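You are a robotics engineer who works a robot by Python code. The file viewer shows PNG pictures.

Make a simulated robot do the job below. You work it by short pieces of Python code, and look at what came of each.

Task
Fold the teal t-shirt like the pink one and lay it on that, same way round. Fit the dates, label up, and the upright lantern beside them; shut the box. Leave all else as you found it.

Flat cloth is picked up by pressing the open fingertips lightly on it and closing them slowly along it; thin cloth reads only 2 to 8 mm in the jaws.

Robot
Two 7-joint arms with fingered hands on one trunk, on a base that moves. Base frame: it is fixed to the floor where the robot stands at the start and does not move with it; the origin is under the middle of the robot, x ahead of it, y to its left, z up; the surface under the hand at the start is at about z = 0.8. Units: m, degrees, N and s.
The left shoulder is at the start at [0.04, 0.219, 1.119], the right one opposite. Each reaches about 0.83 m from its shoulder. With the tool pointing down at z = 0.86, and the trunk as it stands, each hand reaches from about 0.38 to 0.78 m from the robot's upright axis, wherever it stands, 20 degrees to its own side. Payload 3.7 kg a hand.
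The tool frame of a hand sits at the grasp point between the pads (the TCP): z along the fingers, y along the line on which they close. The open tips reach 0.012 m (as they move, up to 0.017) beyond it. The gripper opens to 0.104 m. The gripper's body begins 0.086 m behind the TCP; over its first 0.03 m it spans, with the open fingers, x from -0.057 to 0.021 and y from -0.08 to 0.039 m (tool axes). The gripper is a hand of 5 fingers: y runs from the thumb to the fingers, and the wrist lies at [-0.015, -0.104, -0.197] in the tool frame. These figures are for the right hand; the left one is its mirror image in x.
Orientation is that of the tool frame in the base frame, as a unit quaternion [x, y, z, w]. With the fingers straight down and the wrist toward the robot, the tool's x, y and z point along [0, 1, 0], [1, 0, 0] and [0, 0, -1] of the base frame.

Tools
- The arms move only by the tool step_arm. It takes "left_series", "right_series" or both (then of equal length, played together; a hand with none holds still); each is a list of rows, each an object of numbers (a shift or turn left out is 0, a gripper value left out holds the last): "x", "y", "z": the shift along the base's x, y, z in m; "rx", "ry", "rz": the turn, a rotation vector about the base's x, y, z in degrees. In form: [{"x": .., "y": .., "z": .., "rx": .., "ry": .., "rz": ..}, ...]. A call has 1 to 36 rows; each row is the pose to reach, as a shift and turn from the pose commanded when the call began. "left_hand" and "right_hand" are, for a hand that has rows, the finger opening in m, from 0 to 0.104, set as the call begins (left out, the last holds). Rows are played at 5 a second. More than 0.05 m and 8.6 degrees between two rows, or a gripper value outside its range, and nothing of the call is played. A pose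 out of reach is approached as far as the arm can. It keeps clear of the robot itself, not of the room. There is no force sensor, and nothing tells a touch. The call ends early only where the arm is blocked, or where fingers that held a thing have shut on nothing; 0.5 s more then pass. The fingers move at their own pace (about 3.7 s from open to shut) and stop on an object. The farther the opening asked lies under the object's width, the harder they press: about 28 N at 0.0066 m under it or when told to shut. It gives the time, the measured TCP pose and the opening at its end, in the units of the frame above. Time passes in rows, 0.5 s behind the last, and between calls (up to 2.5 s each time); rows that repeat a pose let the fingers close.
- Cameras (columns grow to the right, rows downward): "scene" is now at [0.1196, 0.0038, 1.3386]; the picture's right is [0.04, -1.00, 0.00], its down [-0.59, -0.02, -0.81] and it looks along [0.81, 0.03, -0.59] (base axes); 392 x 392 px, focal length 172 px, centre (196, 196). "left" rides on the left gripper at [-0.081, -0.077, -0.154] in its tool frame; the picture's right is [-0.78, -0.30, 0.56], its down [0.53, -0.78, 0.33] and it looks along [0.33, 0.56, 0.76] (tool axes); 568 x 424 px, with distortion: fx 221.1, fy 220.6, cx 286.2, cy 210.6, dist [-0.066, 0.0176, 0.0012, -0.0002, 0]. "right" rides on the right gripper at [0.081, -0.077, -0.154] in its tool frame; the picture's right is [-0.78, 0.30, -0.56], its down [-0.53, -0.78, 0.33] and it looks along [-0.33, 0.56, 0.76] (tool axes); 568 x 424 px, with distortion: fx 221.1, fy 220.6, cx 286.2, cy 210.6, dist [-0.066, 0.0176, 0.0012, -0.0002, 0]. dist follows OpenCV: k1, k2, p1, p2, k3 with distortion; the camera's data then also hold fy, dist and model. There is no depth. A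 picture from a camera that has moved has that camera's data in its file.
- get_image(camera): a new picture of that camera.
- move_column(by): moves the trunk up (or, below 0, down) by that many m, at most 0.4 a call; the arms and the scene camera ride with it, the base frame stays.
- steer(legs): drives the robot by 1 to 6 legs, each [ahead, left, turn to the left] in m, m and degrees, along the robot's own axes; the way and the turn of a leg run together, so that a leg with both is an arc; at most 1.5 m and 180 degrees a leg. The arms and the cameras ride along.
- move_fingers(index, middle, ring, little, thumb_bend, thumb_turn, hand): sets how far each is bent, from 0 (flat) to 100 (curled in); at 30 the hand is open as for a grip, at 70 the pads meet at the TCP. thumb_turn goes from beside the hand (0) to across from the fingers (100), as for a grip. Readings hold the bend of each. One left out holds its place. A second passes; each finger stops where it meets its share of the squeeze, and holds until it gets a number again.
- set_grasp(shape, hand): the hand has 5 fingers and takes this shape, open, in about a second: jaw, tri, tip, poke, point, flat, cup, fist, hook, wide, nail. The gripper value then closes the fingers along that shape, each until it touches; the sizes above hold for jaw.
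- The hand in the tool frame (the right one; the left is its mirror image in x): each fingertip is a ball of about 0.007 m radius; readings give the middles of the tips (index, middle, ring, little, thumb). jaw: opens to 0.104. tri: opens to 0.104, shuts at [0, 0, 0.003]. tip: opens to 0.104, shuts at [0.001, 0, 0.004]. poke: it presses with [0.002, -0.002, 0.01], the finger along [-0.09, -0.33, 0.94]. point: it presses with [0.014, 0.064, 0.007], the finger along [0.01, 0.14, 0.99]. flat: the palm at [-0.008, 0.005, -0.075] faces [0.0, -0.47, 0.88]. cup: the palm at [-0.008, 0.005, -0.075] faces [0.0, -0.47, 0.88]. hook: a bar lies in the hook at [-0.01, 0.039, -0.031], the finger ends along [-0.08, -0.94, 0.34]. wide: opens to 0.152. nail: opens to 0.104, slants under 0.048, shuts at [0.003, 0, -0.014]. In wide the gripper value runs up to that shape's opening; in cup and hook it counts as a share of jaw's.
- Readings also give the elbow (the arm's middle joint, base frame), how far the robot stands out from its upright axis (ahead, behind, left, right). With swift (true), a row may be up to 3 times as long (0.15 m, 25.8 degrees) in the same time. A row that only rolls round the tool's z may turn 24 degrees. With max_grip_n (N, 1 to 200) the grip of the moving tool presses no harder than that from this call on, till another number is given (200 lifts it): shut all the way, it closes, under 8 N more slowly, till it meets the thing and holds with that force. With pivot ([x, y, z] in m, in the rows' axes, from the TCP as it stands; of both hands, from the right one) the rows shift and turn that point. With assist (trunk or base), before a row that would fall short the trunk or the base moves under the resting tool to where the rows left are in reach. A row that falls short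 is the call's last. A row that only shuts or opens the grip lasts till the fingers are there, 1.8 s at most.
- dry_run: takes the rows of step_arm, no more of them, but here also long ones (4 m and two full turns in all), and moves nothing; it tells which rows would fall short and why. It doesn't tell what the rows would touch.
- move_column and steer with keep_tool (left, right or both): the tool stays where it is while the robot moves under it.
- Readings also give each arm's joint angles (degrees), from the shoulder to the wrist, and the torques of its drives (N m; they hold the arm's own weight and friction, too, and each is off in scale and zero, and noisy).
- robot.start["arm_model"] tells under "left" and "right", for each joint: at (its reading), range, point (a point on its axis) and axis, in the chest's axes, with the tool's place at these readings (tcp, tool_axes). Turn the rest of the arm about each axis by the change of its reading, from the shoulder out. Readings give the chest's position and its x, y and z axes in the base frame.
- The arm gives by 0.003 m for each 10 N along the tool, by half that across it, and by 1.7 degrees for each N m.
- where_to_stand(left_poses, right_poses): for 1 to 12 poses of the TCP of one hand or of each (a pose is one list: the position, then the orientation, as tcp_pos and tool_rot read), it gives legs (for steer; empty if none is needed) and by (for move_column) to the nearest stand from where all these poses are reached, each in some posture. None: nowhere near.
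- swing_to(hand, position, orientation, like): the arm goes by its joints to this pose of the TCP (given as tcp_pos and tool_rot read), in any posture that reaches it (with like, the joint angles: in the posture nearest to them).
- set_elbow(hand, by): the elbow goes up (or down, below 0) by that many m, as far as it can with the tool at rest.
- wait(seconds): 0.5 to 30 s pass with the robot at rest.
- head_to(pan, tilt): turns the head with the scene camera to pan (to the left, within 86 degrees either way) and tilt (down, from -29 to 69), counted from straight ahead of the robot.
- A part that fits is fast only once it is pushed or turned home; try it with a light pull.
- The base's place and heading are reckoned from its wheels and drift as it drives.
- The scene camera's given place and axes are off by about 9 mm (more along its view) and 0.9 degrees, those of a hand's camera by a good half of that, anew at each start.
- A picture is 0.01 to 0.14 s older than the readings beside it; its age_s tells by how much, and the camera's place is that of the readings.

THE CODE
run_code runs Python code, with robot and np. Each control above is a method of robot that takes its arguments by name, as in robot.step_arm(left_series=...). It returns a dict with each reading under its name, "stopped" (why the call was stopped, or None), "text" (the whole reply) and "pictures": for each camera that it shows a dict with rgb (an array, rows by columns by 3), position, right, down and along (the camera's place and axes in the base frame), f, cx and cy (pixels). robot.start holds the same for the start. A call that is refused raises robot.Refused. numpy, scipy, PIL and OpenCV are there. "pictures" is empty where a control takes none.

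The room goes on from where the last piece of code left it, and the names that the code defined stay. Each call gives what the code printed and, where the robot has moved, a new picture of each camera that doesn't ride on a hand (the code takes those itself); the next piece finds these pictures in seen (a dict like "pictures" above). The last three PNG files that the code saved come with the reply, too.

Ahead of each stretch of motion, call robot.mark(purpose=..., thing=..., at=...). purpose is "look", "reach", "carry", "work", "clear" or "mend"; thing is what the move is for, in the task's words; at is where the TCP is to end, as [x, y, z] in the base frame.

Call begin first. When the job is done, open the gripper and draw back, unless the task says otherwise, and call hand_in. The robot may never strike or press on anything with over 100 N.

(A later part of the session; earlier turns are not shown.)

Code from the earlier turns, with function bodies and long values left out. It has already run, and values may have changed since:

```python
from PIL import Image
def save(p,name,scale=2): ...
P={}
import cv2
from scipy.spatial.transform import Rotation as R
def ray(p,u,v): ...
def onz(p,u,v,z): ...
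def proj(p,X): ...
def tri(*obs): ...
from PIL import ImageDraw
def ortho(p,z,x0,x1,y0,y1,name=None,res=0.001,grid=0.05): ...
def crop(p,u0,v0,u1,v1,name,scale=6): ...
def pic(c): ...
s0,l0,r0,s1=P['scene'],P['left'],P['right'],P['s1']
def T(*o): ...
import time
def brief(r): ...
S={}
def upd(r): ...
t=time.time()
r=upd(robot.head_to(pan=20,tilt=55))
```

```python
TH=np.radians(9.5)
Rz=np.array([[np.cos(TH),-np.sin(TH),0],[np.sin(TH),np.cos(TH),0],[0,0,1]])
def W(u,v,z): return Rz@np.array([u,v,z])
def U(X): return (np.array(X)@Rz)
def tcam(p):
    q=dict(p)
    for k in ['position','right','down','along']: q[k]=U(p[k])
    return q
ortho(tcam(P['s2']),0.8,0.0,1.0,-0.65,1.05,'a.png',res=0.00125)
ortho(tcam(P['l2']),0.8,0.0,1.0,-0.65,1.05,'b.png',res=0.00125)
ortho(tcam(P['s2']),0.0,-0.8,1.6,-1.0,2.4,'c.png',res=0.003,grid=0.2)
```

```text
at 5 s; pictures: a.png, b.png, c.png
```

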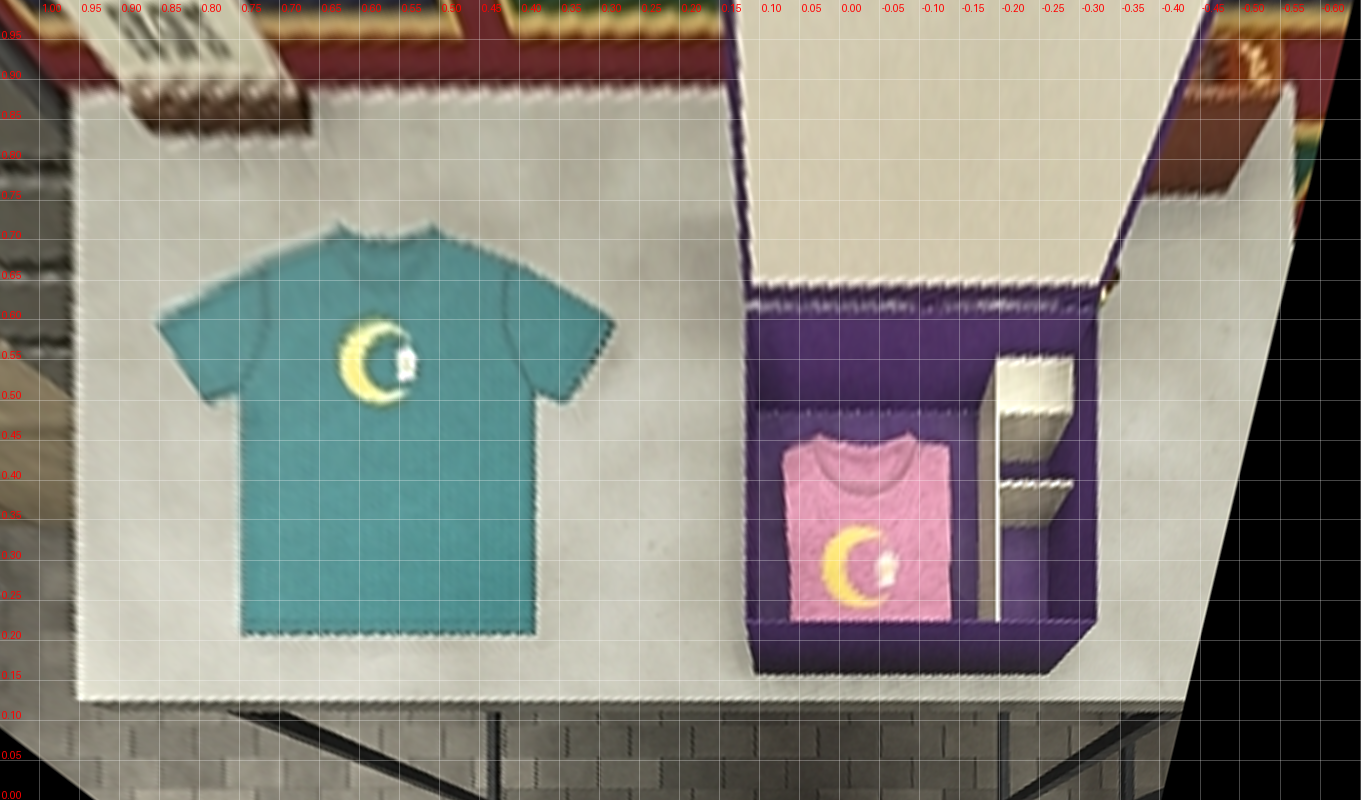

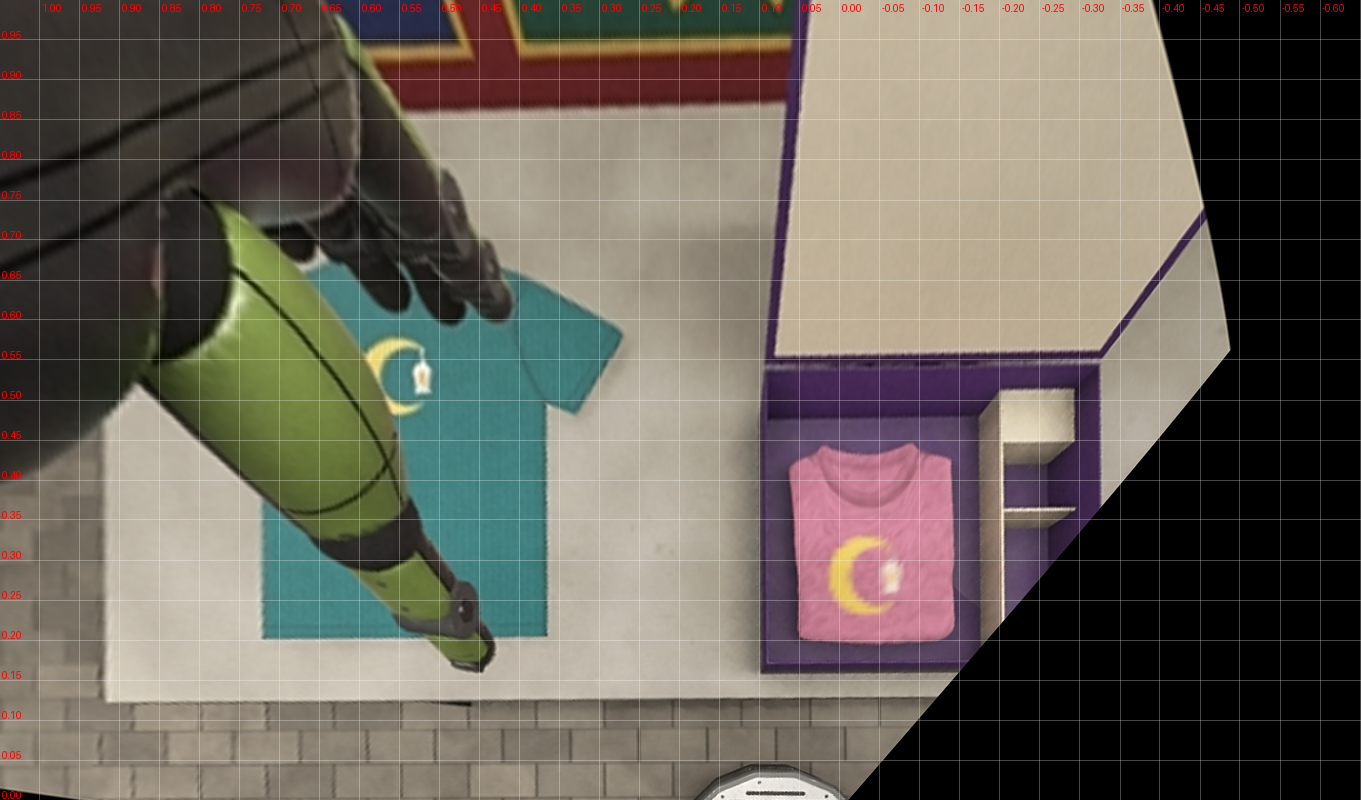

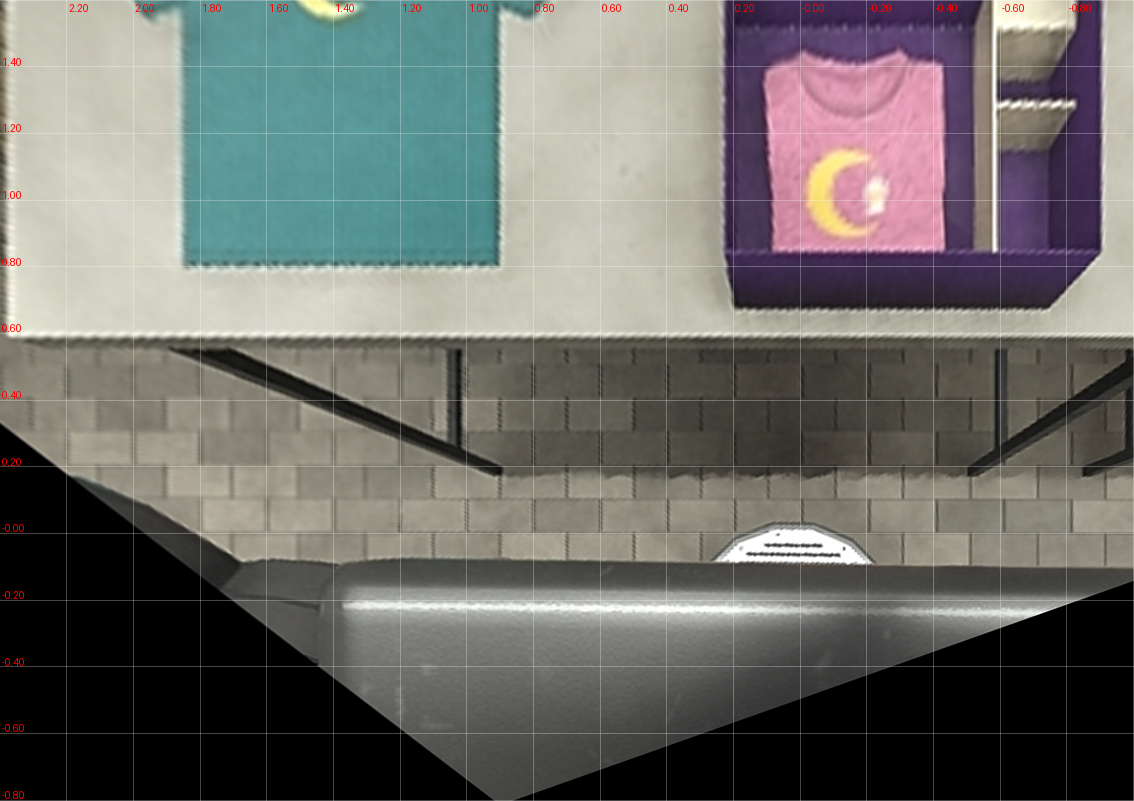

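```python
from scipy.optimize import least_squares
OBS={
's0':(3,dict(Rtip=(312,731),Rlow=(228,812),pitR=(196,806),colR=(172,682),colL=(82,689),BL=(428,748),BR=(762,716),FR=(968,1125),kBL=(681,746),kBR=(755,738),kFR=(776,784),kFL=(700,793),cross=(725,868),crossR=(811,858),hL=(556,408),hR=(625,405),lidL=(371,421),lidR=(803,402))),
's2':(3,dict(tNL=(73,461),hemL=(226,457),hemR=(449,518),Rtip=(611,373),Rlow=(553,399),pitR=(537,389),Ltip=(323,313),Llow=(321,348),colL=(463,305),colR=(526,316),FL=(642,562),FLb=(639,604),FR=(1032,668),BL=(708,386),BR=(1001,443),kBL=(909,452),kBR=(980,465),kFR=(983,495),kFL=(912,485),cross=(912,530),crossR=(990,546))),
'l2':(2,dict(tNL=(418,755),hemL=(489,670),hemR=(672,579),Rtip=(628,349),Rlow=(621,412),pitR=(602,416),FL=(887,503),FLb=(889,516),BL=(728,301),BR=(994,114),kBL=(921,187),kBR=(990,141),kFR=(1033,162),kFL=(962,209),cross=(1018,243),crossR=(1102,193))),
'r2':(2,dict(Rtip=(262,143),Rlow=(162,144),pitR=(138,118),FL=(122,433),FR=(478,601),BL=(340,224),BR=(569,381),kBL=(504,362),kBR=(553,393),kFR=(535,422),kFL=(489,393),cross=(470,438),crossR=(521,473),lidR=(761,221))),
'l0':(2,dict(Rtip=(649,541),Rlow=(651,630),Ltip=(415,721),Llow=(447,769),colL=(473,594),BL=(783,521),BR=(1090,287),kBL=(1002,366),kBR=(1082,311),kFL=(1070,405),hL=(787,172),hR=(875,90),lidL=(612,372))),
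'r0':(2,dict(BL=(22,341),BR=(434,487),kBL=(349,473),kBR=(421,498),kFR=(404,548),kFL=(329,527),cross=(298,604),crossR=(380,622),hL=(273,46),hR=(401,128),lidR=(627,299))),
's1':(3,dict(Rtip=(678,533),Rlow=(603,554),pitR=(588,536),Ltip=(416,402),Llow=(396,435),colL=(552,413),colR=(606,436),BL=(778,604),kBL=(1047,783),kBR=(1165,846),kFR=(1160,903),kFL=(1036,843),cross=(1020,932),crossR=(1152,1017),lidL=(955,228))),
}
P.update(s0=s0,l0=l0,r0=r0)
def corr(p,c,dr=None):
    q=dict(p); M=np.stack([p['right'],p['down'],p['along']],1)
    M=R.from_matrix(M).as_matrix()
    pos=np.array(p['position'])+M@c[:3]; M2=M@R.from_rotvec(c[3:6]).as_matrix()
    if dr is not None:
        Q=R.from_rotvec([0,0,dr[2]]).as_matrix(); pos=Q@pos+np.array([dr[0],dr[1],0]); M2=Q@M2
    q['position']=pos; q['right'],q['down'],q['along']=M2.T
    return q
names=sorted({n for k in OBS for n in OBS[k][1]})
def px(u,s): return (u+0.5)/s-0.5+PO
PO=0.0
X0={n:tri(*[(P[k],OBS[k][1][n][0]/OBS[k][0],OBS[k][1][n][1]/OBS[k][0]) for k in OBS if n in OBS[k][1]])[0] for n in names}
ci={'s':0,'l':1,'r':2}
flat=['Rtip','Rlow','pitR','colR','colL','hemL','hemR','Ltip','Llow']
def res(x):
    C=x[:18].reshape(3,6); dr=x[18:21]; zt=x[21]; X=dict(zip(names,x[22:].reshape(-1,3)))
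    out=[]
    for k,(s,d) in OBS.items():
        q=corr(P[k],C[ci[k[0]]],dr if k[1]=='2' else None)
        uv=proj(q,[X[n] for n in d]); o=np.array([[px(a,s),px(b,s)] for a,b in d.values()])
        out+=list(((uv-o)/0.6).ravel())
    for i,(a,b) in enumerate([(0.006,0.01),(0.003,0.006),(0.003,0.006)]):
        out+=list(C[i,:3]/a)+list(C[i,3:]/b)
    out+=list(dr/np.array([0.004,0.004,0.005]))
    out+=[(X[n][2]-zt-0.003)/0.001 for n in flat]+[(X[n][2]-zt)/0.001 for n in ['tNL','FLb']]
    out+=[(X[n][2]-X['BL'][2])/0.001 for n in ['BR','FL','FR']]+[(X[n][2]-X['cross'][2])/0.001 for n in ['crossR','kBL','kBR','kFL','kFR']]
    return np.array(out)
x0=np.r_[np.zeros(21),0.8,np.array([X0[n] for n in names]).ravel()]
sol=least_squares(res,x0,loss='soft_l1',x_scale=0.01)
x=sol.x; CAL=x[:18].reshape(3,6).copy()
print(np.sqrt(np.mean(res(x)**2)))
print(CAL[:,:3].round(4),np.degrees(CAL[:,3:]).round(2),x[18:22].round(4))
XW=dict(zip(names,x[22:].reshape(-1,3)))
for n in names: print(n,U(XW[n]).round(4))
```

```text
1.0718315052595253
[[ 0.006   0.0069  0.0071]
 [ 0.0014 -0.0018 -0.0069]
 [-0.003  -0.0142 -0.0017]] [[-0.08 -0.22 -0.09]
 [-0.09 -0.62  0.51]
 [-0.46 -0.6  -0.04]] [-5.600e-03 -1.000e-04  1.500e-03  7.869e-01]
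BL [0.4803 0.1034 0.8736]
BR [ 0.4818 -0.2619  0.8733]
FL [0.1535 0.1025 0.8733]
FLb [0.154  0.1009 0.7871]
FR [ 0.154  -0.2618  0.8736]
Llow [0.4869 0.7936 0.7901]
Ltip [0.5858 0.8531 0.7899]
Rlow [0.4874 0.3394 0.7899]
Rtip [0.5887 0.2783 0.7899]
colL [0.7118 0.625  0.7897]
colR [0.7088 0.5033 0.79  ]
cross [ 0.3364 -0.1777  0.8384]
crossR [ 0.3364 -0.2598  0.8382]
hL [ 0.5571 -0.0473  1.1974]
hR [ 0.5582 -0.1093  1.1969]
hemL [0.1981 0.7461 0.7899]
hemR [0.2011 0.3778 0.7899]
kBL [ 0.4767 -0.1732  0.8381]
kBR [ 0.4757 -0.2589  0.8387]
kFL [ 0.4143 -0.1764  0.8383]
kFR [ 0.4161 -0.2582  0.8389]
lidL [0.534  0.1044 1.2016]
lidR [ 0.5373 -0.2626  1.2016]
pitR [0.5009 0.3766 0.79  ]
tNL [0.1175 0.9565 0.7869]
at 5 s; pictures: none, as the robot has not moved
```

```python
def tips(r,h):
    Rm=R.from_quat(r[h+'_tool_rot']).as_matrix()
    return np.array(r[h+'_tcp_pos'])+np.array(r[h+'_fingertips'])@Rm.T
def overlay(p,pts,box,name,scale=6,cols=None,rad=0.007):
    u0,v0,u1,v1=box
    im=Image.fromarray(np.asarray(p['rgb']).astype('uint8')).crop(box).resize(((u1-u0)*scale,(v1-v0)*scale),Image.BICUBIC)
    D=ImageDraw.Draw(im)
    for (q,X,col) in pts:
        uv=proj(q,X)
        for (a,b),Xi in zip(uv,np.atleast_2d(X)):
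            rr=rad*q['f']/((Xi-q['position'])@q['along'])*scale
            a=(a+0.5-u0)*scale;b=(b+0.5-v0)*scale
            D.ellipse([a-rr,b-rr,a+rr,b+rr],outline=col)
    im.save(name)
st=robot.start
overlay(l0,[(l0,tips(st,'left'),'red'),(corr(l0,CAL[1]),tips(st,'left'),'cyan')],(200,150,360,340),'a.png')
overlay(r0,[(r0,tips(st,'right'),'red'),(corr(r0,CAL[2]),tips(st,'right'),'cyan')],(230,160,390,350),'b.png')
tt=np.r_[tips(st,'left'),tips(st,'right')]
overlay(s0,[(s0,tt,'red'),(corr(s0,CAL[0]),tt,'cyan')],(30,80,350,190),'c.png',scale=5)
```

```text
at 5 s; pictures: a.png, b.png, c.png
```

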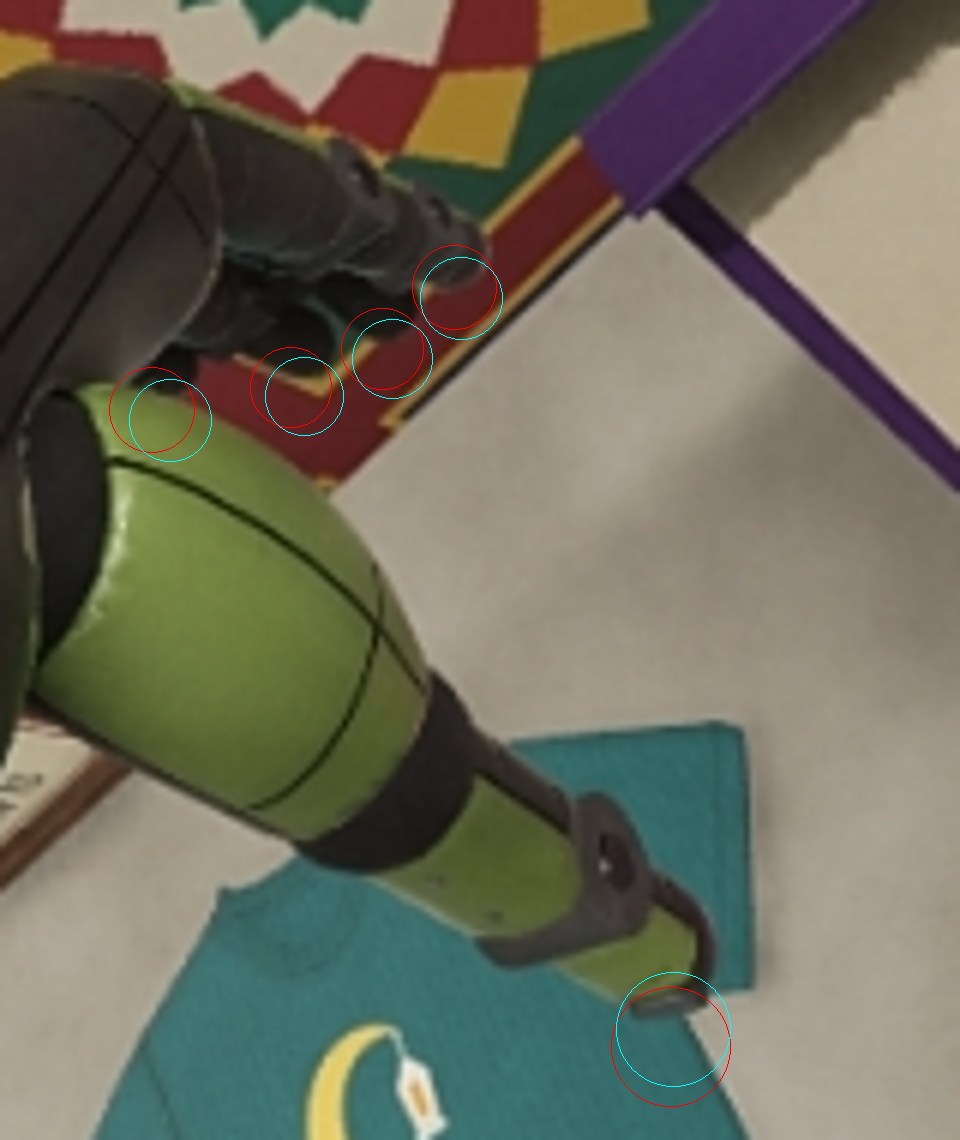

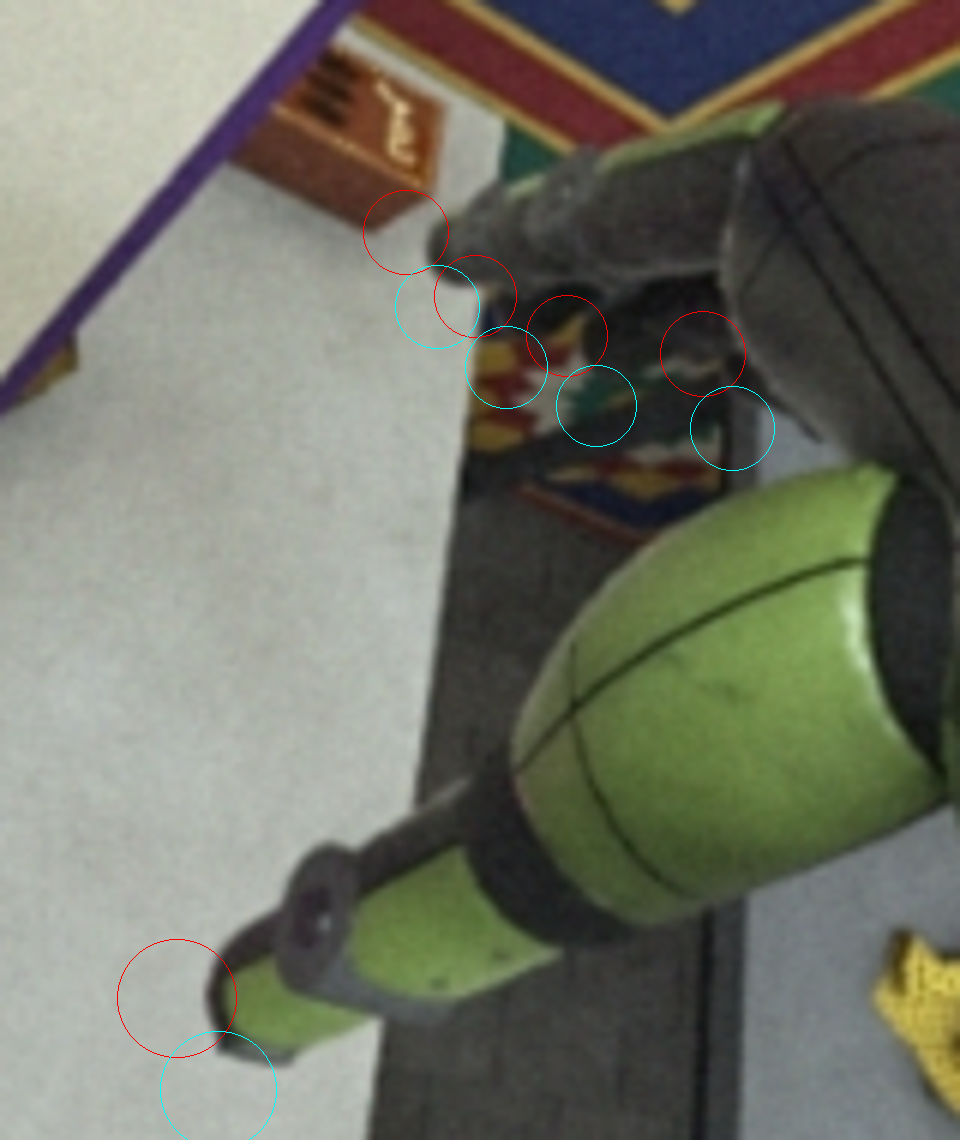

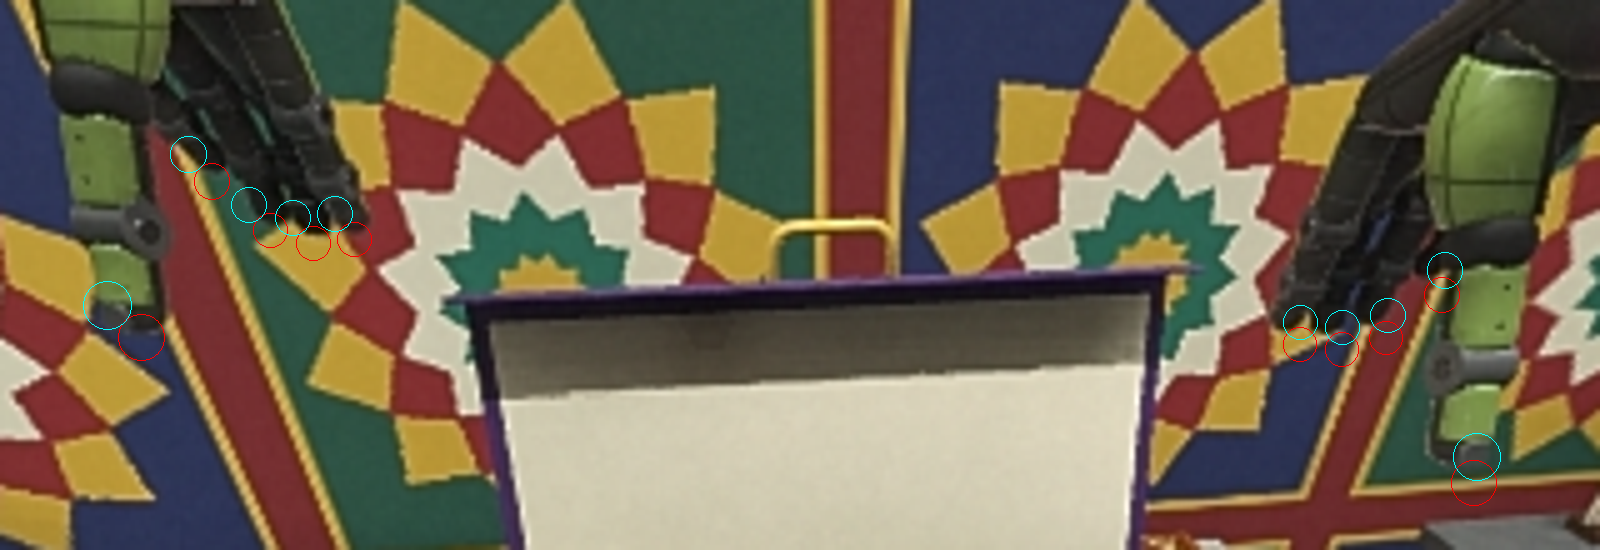

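```python
print(U(onz(P['l2'],317/2,798/2,0)),U(onz(P['s2'],85/3,390/3,0)),U(onz(P['s2'],52/3,403/3,0)),U(onz(P['s1'],105/3,312/3,0)))
print('pole',U(tri((P['s2'],345/3,245/3),(P['s1'],480/3,325/3))[0]))
AM=robot.start['arm_model']
def fk(h,q,full=False):
    m=AM[h]; Rm=np.eye(3); t=np.zeros(3); pts=[];ax=[]
    for i in range(7):
        a=np.array(m['axis'][i]); a=a/np.linalg.norm(a); p=np.array(m['point'][i])
        pts.append(Rm@p+t); ax.append(Rm@a)
        Q=R.from_rotvec(a*np.radians(q[i]-m['at'][i])).as_matrix()
        t=Rm@(p-Q@p)+t; Rm=Rm@Q
    pos=Rm@np.array(m['tcp'])+t; rot=Rm@np.array(m['tool_axes']).T
    return (pos,rot,np.array(pts),np.array(ax)) if full else (pos,rot)
def ik(h,pos,rot,q0=None,w=0.002):
    m=AM[h]; q0=np.array(m['at'] if q0 is None else q0,float); rg=np.array(m['range'])
    def f(q):
        p,r_=fk(h,q)
        return np.r_[(p-pos)*100,R.from_matrix(r_@rot.T).as_rotvec()*20,(q-q0)*w*0.1]
    s=least_squares(f,np.clip(q0,rg[:,0]+2.1,rg[:,1]-2.1),bounds=(rg[:,0]+2,rg[:,1]-2))
    e=f(s.x); return s.x,np.linalg.norm(e[:3])/100,np.degrees(np.linalg.norm(e[3:6])/20)
R0=np.array([[0,1,0],[1,0,0],[0,0,-1]],float).T
def Rt(yaw=0,pitch=0,roll=0):
    # pitch>0: fingers point forward; roll>0: wrist leans to the robot's right
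    return R.from_euler('z',yaw,degrees=True).as_matrix()@R.from_euler('y',-pitch,degrees=True).as_matrix()@R.from_euler('x',roll,degrees=True).as_matrix()@R0
for h,y in [('left',0.27),('right',-0.17)]:
    q=None
    for x,z,pt in [(0.5,1.1,0),(0.56,0.8,0),(0.5,1.17,20),(0.68,0.97,0),(0.48,0.81,28)]:
        q,e,a=ik(h,np.array([x,y,z-1.1185]),Rt(0,pt),q)
        print(h,x,z,q.round(0),round(e,4),round(a,1),fk(h,q,True)[2][3].round(3))
ortho(tcam(P['l2']),0.0,-0.8,1.6,0.0,3.0,'a.png',res=0.003,grid=0.2)
```

```text
[0.16200664 2.64845281 0.        ] [0.93909938 2.693331   0.        ] [0.82636668 2.74506345 0.        ] [0.84265102 4.37443439 0.        ]
pole [0.94737891 1.06991056 0.759     ]
left 0.5 1.1 [ 125.   59. -101.  105.   86.  -78.   47.] 0.0 0.0 [0.19  0.48  0.101]
left 0.56 0.8 [  88.   53. -110.   96.   51.  -46.   64.] 0.0 0.0 [ 0.246  0.46  -0.014]
left 0.5 1.17 [123.  65. -89. 115.  72. -76.  52.] 0.0 0.0 [0.167 0.497 0.086]
left 0.68 0.97 [ 97.  37. -94.  62.  77. -60.  30.] 0.0 0.0 [0.303 0.393 0.032]
left 0.48 0.81 [ 59.  70. -95. 124. -13. -55. 100.] 0.0 0.0 [ 0.147  0.51  -0.067]
right 0.5 1.1 [ 118.   45.  -92.  106.  -98.   84. -119.] 0.0 0.0 [ 0.249 -0.43   0.112]
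right 0.56 0.8 [  84.   40. -105.   97. -134.   57. -105.] 0.0 0.0 [ 0.291 -0.41  -0.03 ]
right 0.5 1.17 [ 120.   49.  -85.  116. -113.   84. -113.] 0.0 0.0 [ 0.231 -0.445  0.114]
right 0.68 0.97 [  96.   27.  -91.   63. -110.   64. -139.] 0.0 0.0 [ 0.33  -0.344  0.029]
right 0.48 0.81 [ 106.   24. -145.  123. -162.   78.  -45.] 0.0146 10.1 [ 0.327 -0.336  0.067]
at 5 s; pictures: a.png
```

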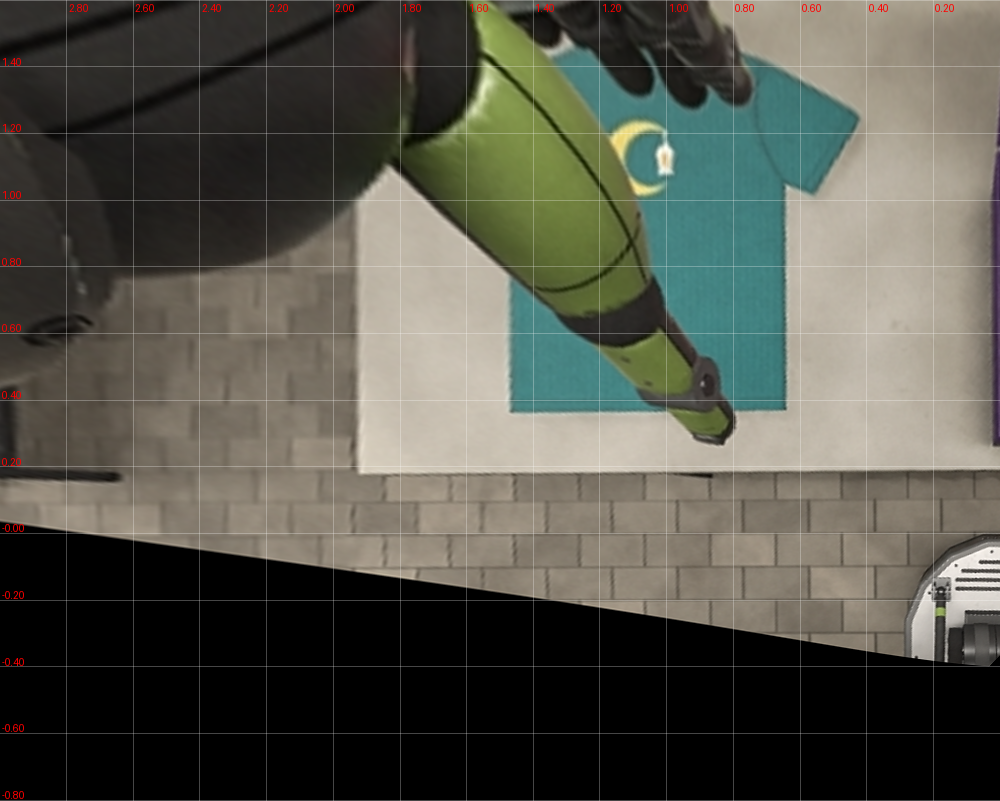

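```python
def cc(k): return corr(P[k],CAL[ci[k[0]]])
print(U(T((cc('s1'),724,397,3),(cc('s2'),606,270,3),(cc('l2'),527,278,2),(cc('s0'),297,580,3))[0]))
print(U(T((cc('s1'),697,387,3),(cc('s2'),579,262,3),(cc('l2'),506,298,2),(cc('s0'),261,582,3))[0]))
def base():
    b=S['robot x, y, heading']; X=U([b[0],b[1],0]); return np.array([X[0],X[1],b[2]-9.5])
print(base())
robot.mark(purpose='reach',thing='teal t-shirt',at=list(W(0.4,0.85,1.25)))
r=upd(robot.head_to(pan=0,tilt=48))
r=upd(robot.steer(legs=[[0.0,0.86,0.0],[0.0,0.39*np.pi/2,-89.7]])); brief(r); print(base())
P['s3']=pic('scene'); save(P['s3'],'a.png',3)
P['l3']=pic('left'); save(P['l3'],'b.png',2)
P['r3']=pic('right'); save(P['r3'],'c.png',2)
```

```text
[0.95628161 0.40816576 0.7863    ]
[0.95686627 0.47224811 0.7873    ]
[-0.26955095  0.02148337 -0.3       ]
time_s 15.2
stopped None
left_tcp_pos [0.2127, 0.8718, 1.2487]
left_tool_rot [0.998, 0.059, -0.001, -0.002]
left_gripper_width 0.1036
right_tcp_pos [-0.1909, 0.8281, 1.2108]
right_tool_rot [0.998, 0.055, -0.004, -0.002]
right_gripper_width 0.1036
robot x, y, heading [-0.0536, 1.27, -83.5]
chest position [-0.0537, 1.2657, 1.1186]
left_joint angles [141.0, 48.7, -91.6, 98.2, 100.4, -97.7, 50.3]
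right_joint angles [132.3, 47.2, -84.4, 105.8, -84.0, 98.4, -120.8]
left_elbow [0.4061, 1.1369, 1.2929]
right_elbow [-0.468, 1.0087, 1.275]
[  0.15674555   1.26142927 -93.        ]
at 15 s; pictures: scene, a.png, b.png, c.png
```

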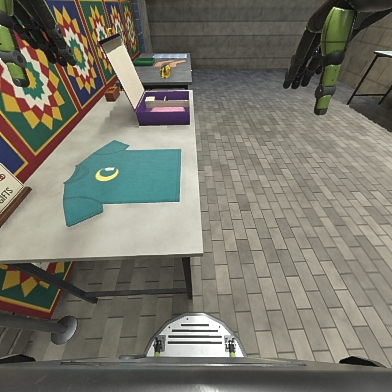

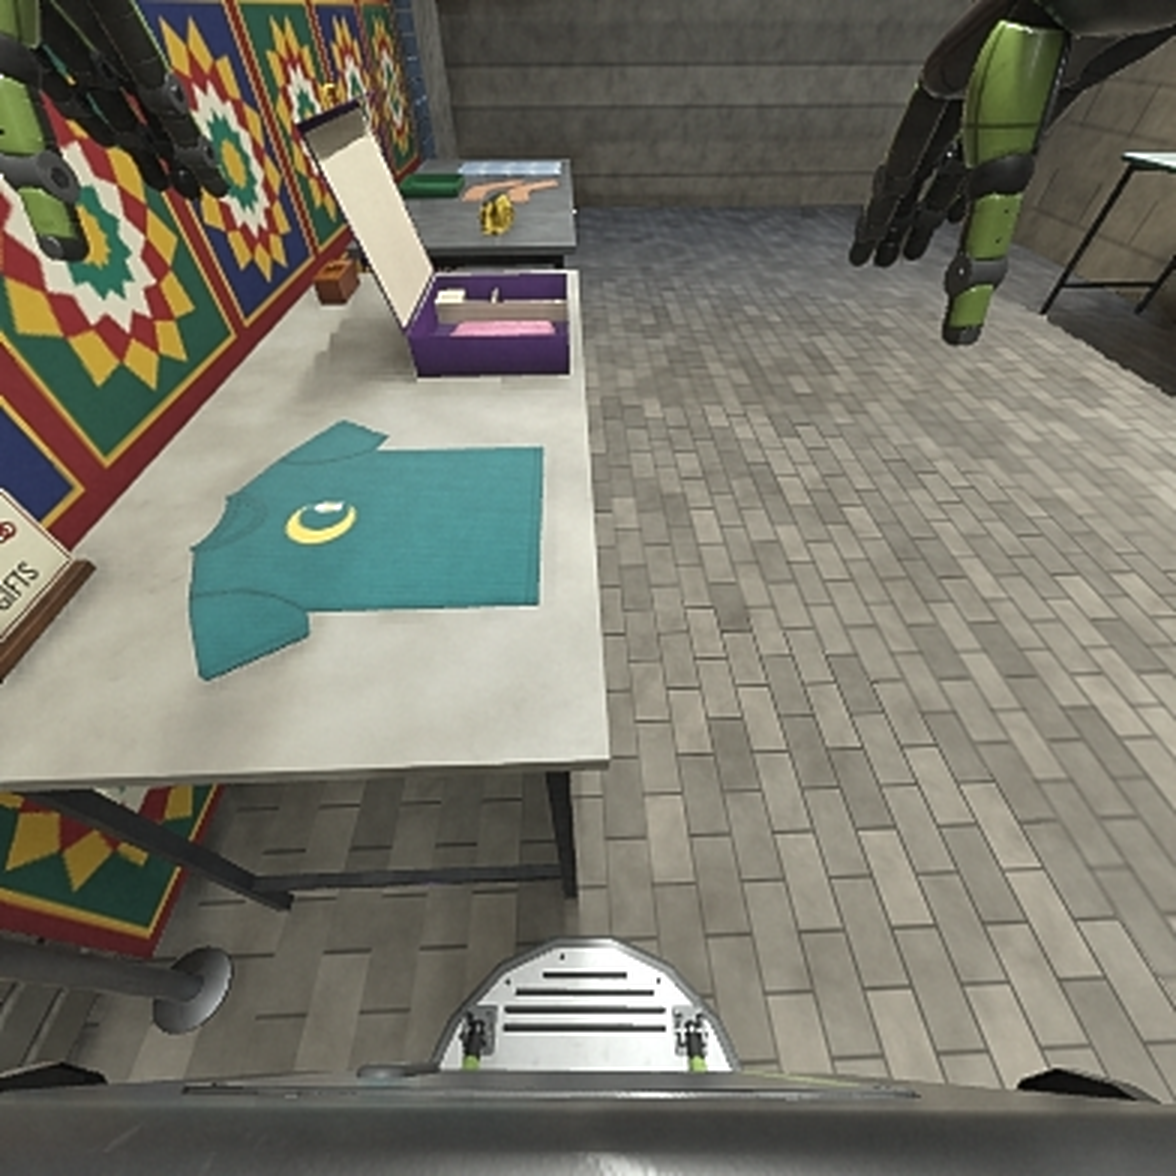

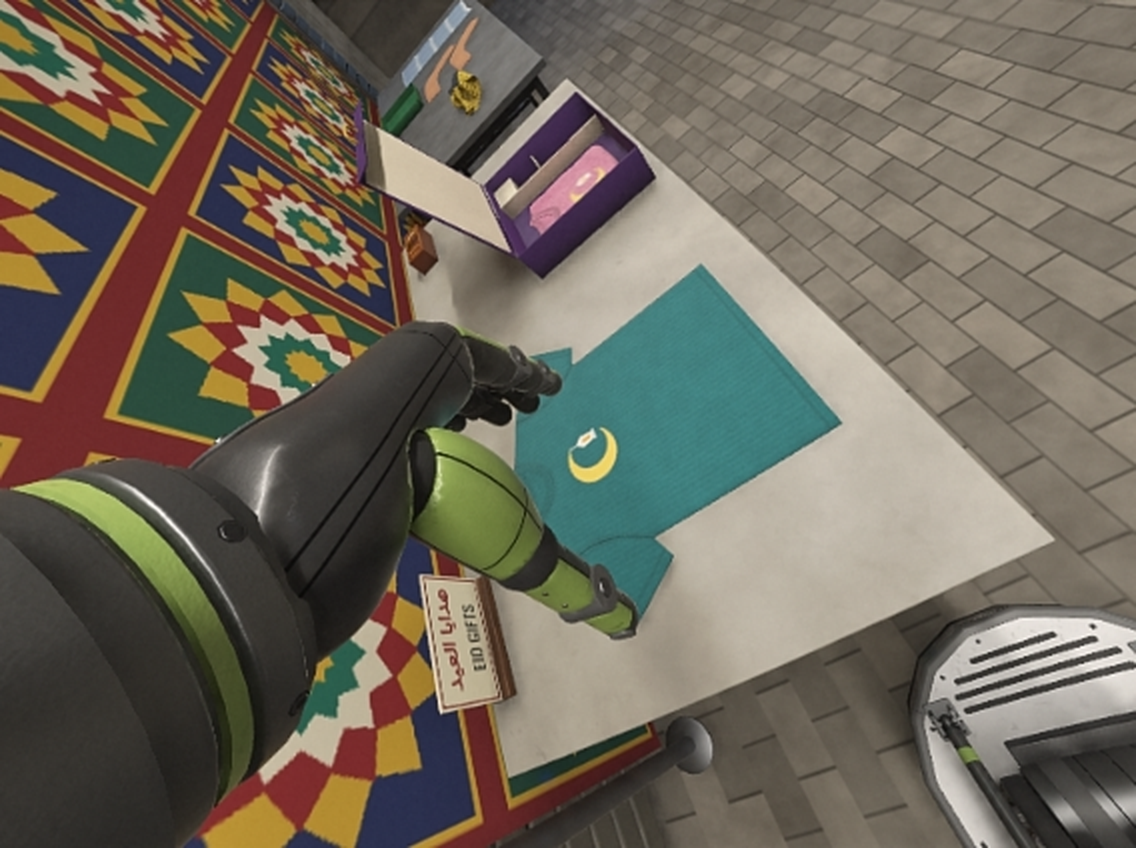

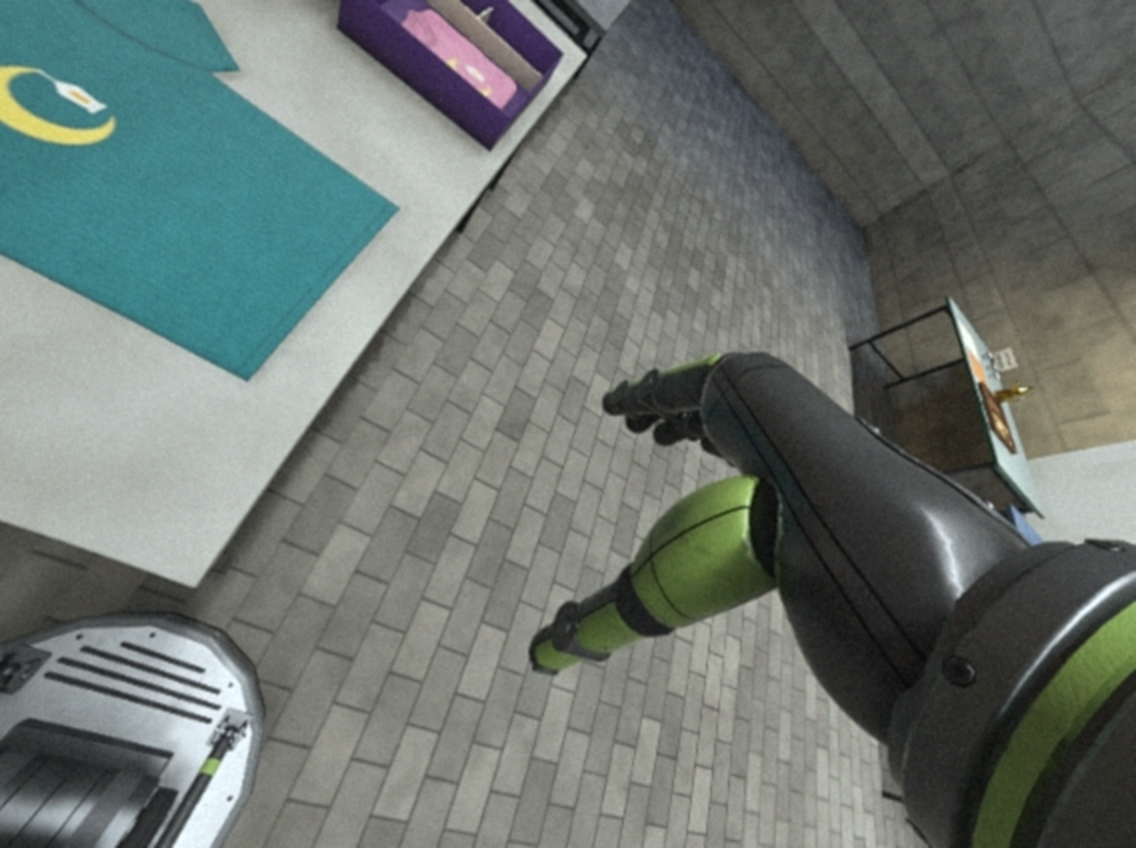

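```python
OBS['s3']=(3,dict(tNL=(609,759),hemL=(538,604),hemR=(543,447),Rtip=(345,420),Rlow=(389,437),pitR=(378,449),Ltip=(205,681),Llow=(310,635),pitL=(308,610),colL=(190,547),colR=(226,497),FLb=(570,374),FL=(569,336),BLb=(417,376)))
OBS['l3']=(2,dict(tNL=(1054,540),hemL=(841,424),hemR=(701,264),Rlow=(570,348),Llow=(673,555),pitL=(654,537),FLb=(655,177),BLb=(542,277),FL=(637,146),FR=(578,91)))
OBS['r3']=(2,dict(tNL=(196,587),hemL=(247,381),hemR=(399,208),Rlow=(240,70),pitR=(211,73),FLb=(490,151),FR=(563,54)))
OBS['s2'][1]['pitL']=(344,347)
# hand features seen by both hand cameras (mirror image): crop coords -> pixels
HF={'l':dict(screw=(200+605/6-.5,150+855/6-.5),idx=(200+458/6-.5,150+252/6-.5),thb=(200+668/6-.5,150+998/6-.5),bolt=(px(232,2),px(531,2))),
    'r':dict(screw=(230+315/6-.5,160+912/6-.5),idx=(230+460/6-.5,160+255/6-.5),thb=(230+256/6-.5,160+1050/6-.5),bolt=(px(958,2),px(671,2)))}
def toolcam(p,r,h):
    Rm=R.from_quat(r[h+'_tool_rot']).as_matrix(); q=dict(p)
    q['position']=Rm.T@(p['position']-np.array(r[h+'_tcp_pos']))
    for k in ['right','down','along']: q[k]=Rm.T@p[k]
    return q
TC={'l':toolcam(l0,st,'left'),'r':toolcam(r0,st,'right')}
flat=['Rtip','Rlow','pitR','pitL','colR','colL','hemL','hemR','Ltip','Llow']
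def bundle(stands,tipsig=0.004,extra=None):
    names=sorted({n for k in OBS for n in OBS[k][1]})
    X0={n:tri(*[(cc(k),OBS[k][1][n][0]/OBS[k][0],OBS[k][1][n][1]/OBS[k][0]) for k in OBS if n in OBS[k][1]])[0] for n in names}
    sl=sorted(set(stands.values())); ns=len(sl)
    hf0=np.array([[0.008,-0.06,-0.02],[0.006,0.059,0.003],[0,-0.06,0.003]])
    def res(x):
        C=x[:18].reshape(3,6); zt=x[18]; H=x[19:28].reshape(3,3); DR=dict(zip(sl,x[28:28+3*ns].reshape(-1,3))); X=dict(zip(names,x[28+3*ns:].reshape(-1,3)))
        out=[]
        for k,(s,d) in OBS.items():
            q=corr(P[k],C[ci[k[0]]],DR[stands[k[1:]]] if k[1:] in stands else None)
            uv=proj(q,[X[n] for n in d]); o=np.array([[px(a,s),px(b,s)] for a,b in d.values()])
            out+=list(((uv-o)/0.7).ravel())
        for h in 'lr':
            q=corr(TC[h],C[ci[h]]); Hm=H*np.array([-1 if h=='l' else 1,1,1])
            out+=list(((proj(q,Hm)-np.array([HF[h][n] for n in ['screw','idx','thb']]))/2.5).ravel())
        out+=list(((H-hf0)/np.array([[0.02],[tipsig],[tipsig]])).ravel())
        for i,(a,b) in enumerate([(0.006,0.01),(0.004,0.006),(0.004,0.006)]):
            out+=list(C[i,:3]/a)+list(C[i,3:]/b)
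        for s in sl: out+=list(DR[s]/(np.array([0.004,0.004,0.005]) if s=='A' else np.array([0.04,0.04,0.03])))
        out+=[(X[n][2]-zt-0.003)/0.001 for n in flat]+[(X[n][2]-zt)/0.001 for n in ['tNL','FLb','BLb']]
        out+=[(X[n][2]-X['BL'][2])/0.001 for n in ['BR','FL','FR']]+[(X[n][2]-X['cross'][2])/0.001 for n in ['crossR','kBL','kBR','kFL','kFR']]
        return np.array(out)
    x0=np.r_[CAL.ravel(),0.79,hf0.ravel(),np.zeros(3*ns),np.array([X0[n] for n in names]).ravel()]
    sol=least_squares(res,x0,loss='soft_l1',x_scale=0.01); x=sol.x
    print('rms',np.sqrt(np.mean(res(x)**2)),'zt',x[18]); print(x[:18].reshape(3,6)[:,:3].round(4),np.degrees(x[:18].reshape(3,6)[:,3:]).round(2)); print(x[19:28].reshape(3,3).round(4))
    DR=dict(zip(sl,x[28:28+3*ns].reshape(-1,3))); print(DR)
    return x[:18].reshape(3,6).copy(),DR,dict(zip(names,x[28+3*ns:].reshape(-1,3))),x[18]
CAL,DR,XW,ZT=bundle({'2':'A','3':'B'})
def told(X,dr): return R.from_rotvec([0,0,-dr[2]]).apply(np.array(X)-np.array([dr[0],dr[1],0]))
for n in XW: print(n,U(XW[n]).round(4),U(told(XW[n],DR['B'])).round(4))
```

```text
rms 0.8558181600774043 zt 0.7974637085595326
[[ 0.0048  0.0053  0.0043]
 [ 0.0016  0.0005 -0.0112]
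 [-0.0058 -0.0123 -0.0073]] [[-0.06 -0.23 -0.04]
 [-0.17 -0.54  0.59]
 [-0.48 -0.59  0.01]]
[[ 0.0095 -0.0454 -0.0194]
 [ 0.0082  0.0639  0.0011]
 [-0.0007 -0.0594  0.0025]]
{'A': array([-0.00094254,  0.00038053,  0.00148665]), 'B': array([0.01805595, 0.02458168, 0.01813249])}
BL [0.4737 0.1034 0.8831] [0.4532 0.0739 0.8831]
BLb [0.472  0.0962 0.7975] [0.4514 0.0667 0.7975]
BR [ 0.4746 -0.2565  0.883 ] [ 0.4476 -0.2859  0.883 ]
FL [0.1519 0.1026 0.8828] [0.1315 0.079  0.8828]
FLb [0.1521 0.1006 0.798 ] [0.1317 0.0769 0.798 ]
FR [ 0.1524 -0.2563  0.8829] [ 0.1254 -0.2799  0.8829]
Llow [0.4787 0.7802 0.801 ] [0.4705 0.7505 0.801 ]
Ltip [0.5781 0.8437 0.8003] [0.5711 0.8122 0.8003]
Rlow [0.4809 0.3355 0.8008] [0.4647 0.3058 0.8008]
Rtip [0.5803 0.2754 0.8006] [0.563  0.244  0.8006]
colL [0.7026 0.6174 0.8003] [0.6914 0.5837 0.8003]
colR [0.702  0.4995 0.8002] [0.6887 0.4658 0.8002]
cross [ 0.3315 -0.1734  0.849 ] [ 0.3061 -0.2003  0.849 ]
crossR [ 0.3313 -0.2541  0.8488] [ 0.3044 -0.2809  0.8488]
hL [ 0.5492 -0.0451  1.2023] [ 0.5261 -0.076   1.2023]
hR [ 0.5504 -0.1062  1.2017] [ 0.5261 -0.137   1.2017]
hemL [0.1983 0.7396 0.8   ] [0.1894 0.715  0.8   ]
hemR [0.1998 0.3744 0.8003] [0.1843 0.3498 0.8003]
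kBL [ 0.4695 -0.169   0.8487] [ 0.4441 -0.1983  0.8487]
kBR [ 0.4685 -0.2534  0.8492] [ 0.4415 -0.2827  0.8492]
kFL [ 0.4081 -0.1721  0.849 ] [ 0.3826 -0.2003  0.849 ]
kFR [ 0.41   -0.2525  0.8494] [ 0.3831 -0.2808  0.8494]
lidL [0.5275 0.1042 1.206 ] [0.507  0.0738 1.206 ]
lidR [ 0.5291 -0.2571  1.2065] [ 0.5021 -0.2875  1.2065]
pitL [0.4931 0.7412 0.8006] [0.4842 0.7112 0.8006]
pitR [0.4943 0.3727 0.8004] [0.4788 0.3428 0.8004]
tNL [0.1173 0.9473 0.797 ] [0.1122 0.9242 0.797 ]
at 15 s; pictures: none, as the robot has not moved
```

```python
print('pole foot',U(onz(cc('s3'),190/3,985/3,0.0)),U(onz(cc('l3'),692/2,742/2,0.0)))
print('crossbar',U(onz(cc('s3'),570/3,897/3,0.0)),U(onz(cc('s3'),287/3,908/3,0.0)))
print('sign',U(onz(cc('s3'),92/3,568/3,0.81)),U(onz(cc('l3'),516/2,690/2,0.81)))
robot.mark(purpose='reach',thing='teal t-shirt',at=list(W(0.55,0.79,1.25)))
r=upd(robot.steer(legs=[[0.04,0.175,2.0]])); brief(r); print(base())
P['s4']=pic('scene'); P['l4']=pic('left'); P['r4']=pic('right')
ortho(tcam(cc('s4')),0.8,0.0,1.0,0.0,1.05,'a.png',res=0.001)
ortho(tcam(cc('l4')),0.8,0.0,1.0,0.0,1.05,'b.png',res=0.001)
ortho(tcam(cc('r4')),0.8,0.0,1.0,0.0,1.05,'c.png',res=0.001)
```

```text
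pole foot [0.94500191 1.01312037 0.        ] [0.92653535 1.01626636 0.        ]
crossbar [0.17378613 0.89627949 0.        ] [0.7946268  0.88620298 0.        ]
sign [0.79198441 0.6322107  0.81      ] [0.79569808 0.81112759 0.81      ]
time_s 17.4
stopped None
left_tcp_pos [0.4055, 0.8638, 1.2486]
left_tool_rot [0.997, 0.076, -0.001, -0.002]
left_gripper_width 0.1036
right_tcp_pos [0.0034, 0.8071, 1.2108]
right_tool_rot [0.997, 0.071, -0.004, -0.001]
right_gripper_width 0.1036
robot x, y, heading [0.1228, 1.2482, -81.6]
chest position [0.1257, 1.2485, 1.1186]
left_joint angles [141.0, 48.8, -91.6, 98.3, 100.4, -97.6, 50.3]
right_joint angles [132.3, 47.1, -84.4, 105.8, -84.0, 98.5, -120.8]
left_elbow [0.5911, 1.1359, 1.2931]
right_elbow [-0.278, 0.9791, 1.2759]
[  0.32712829   1.21081384 -91.1       ]
at 17 s; pictures: scene, a.png, b.png, c.png
```

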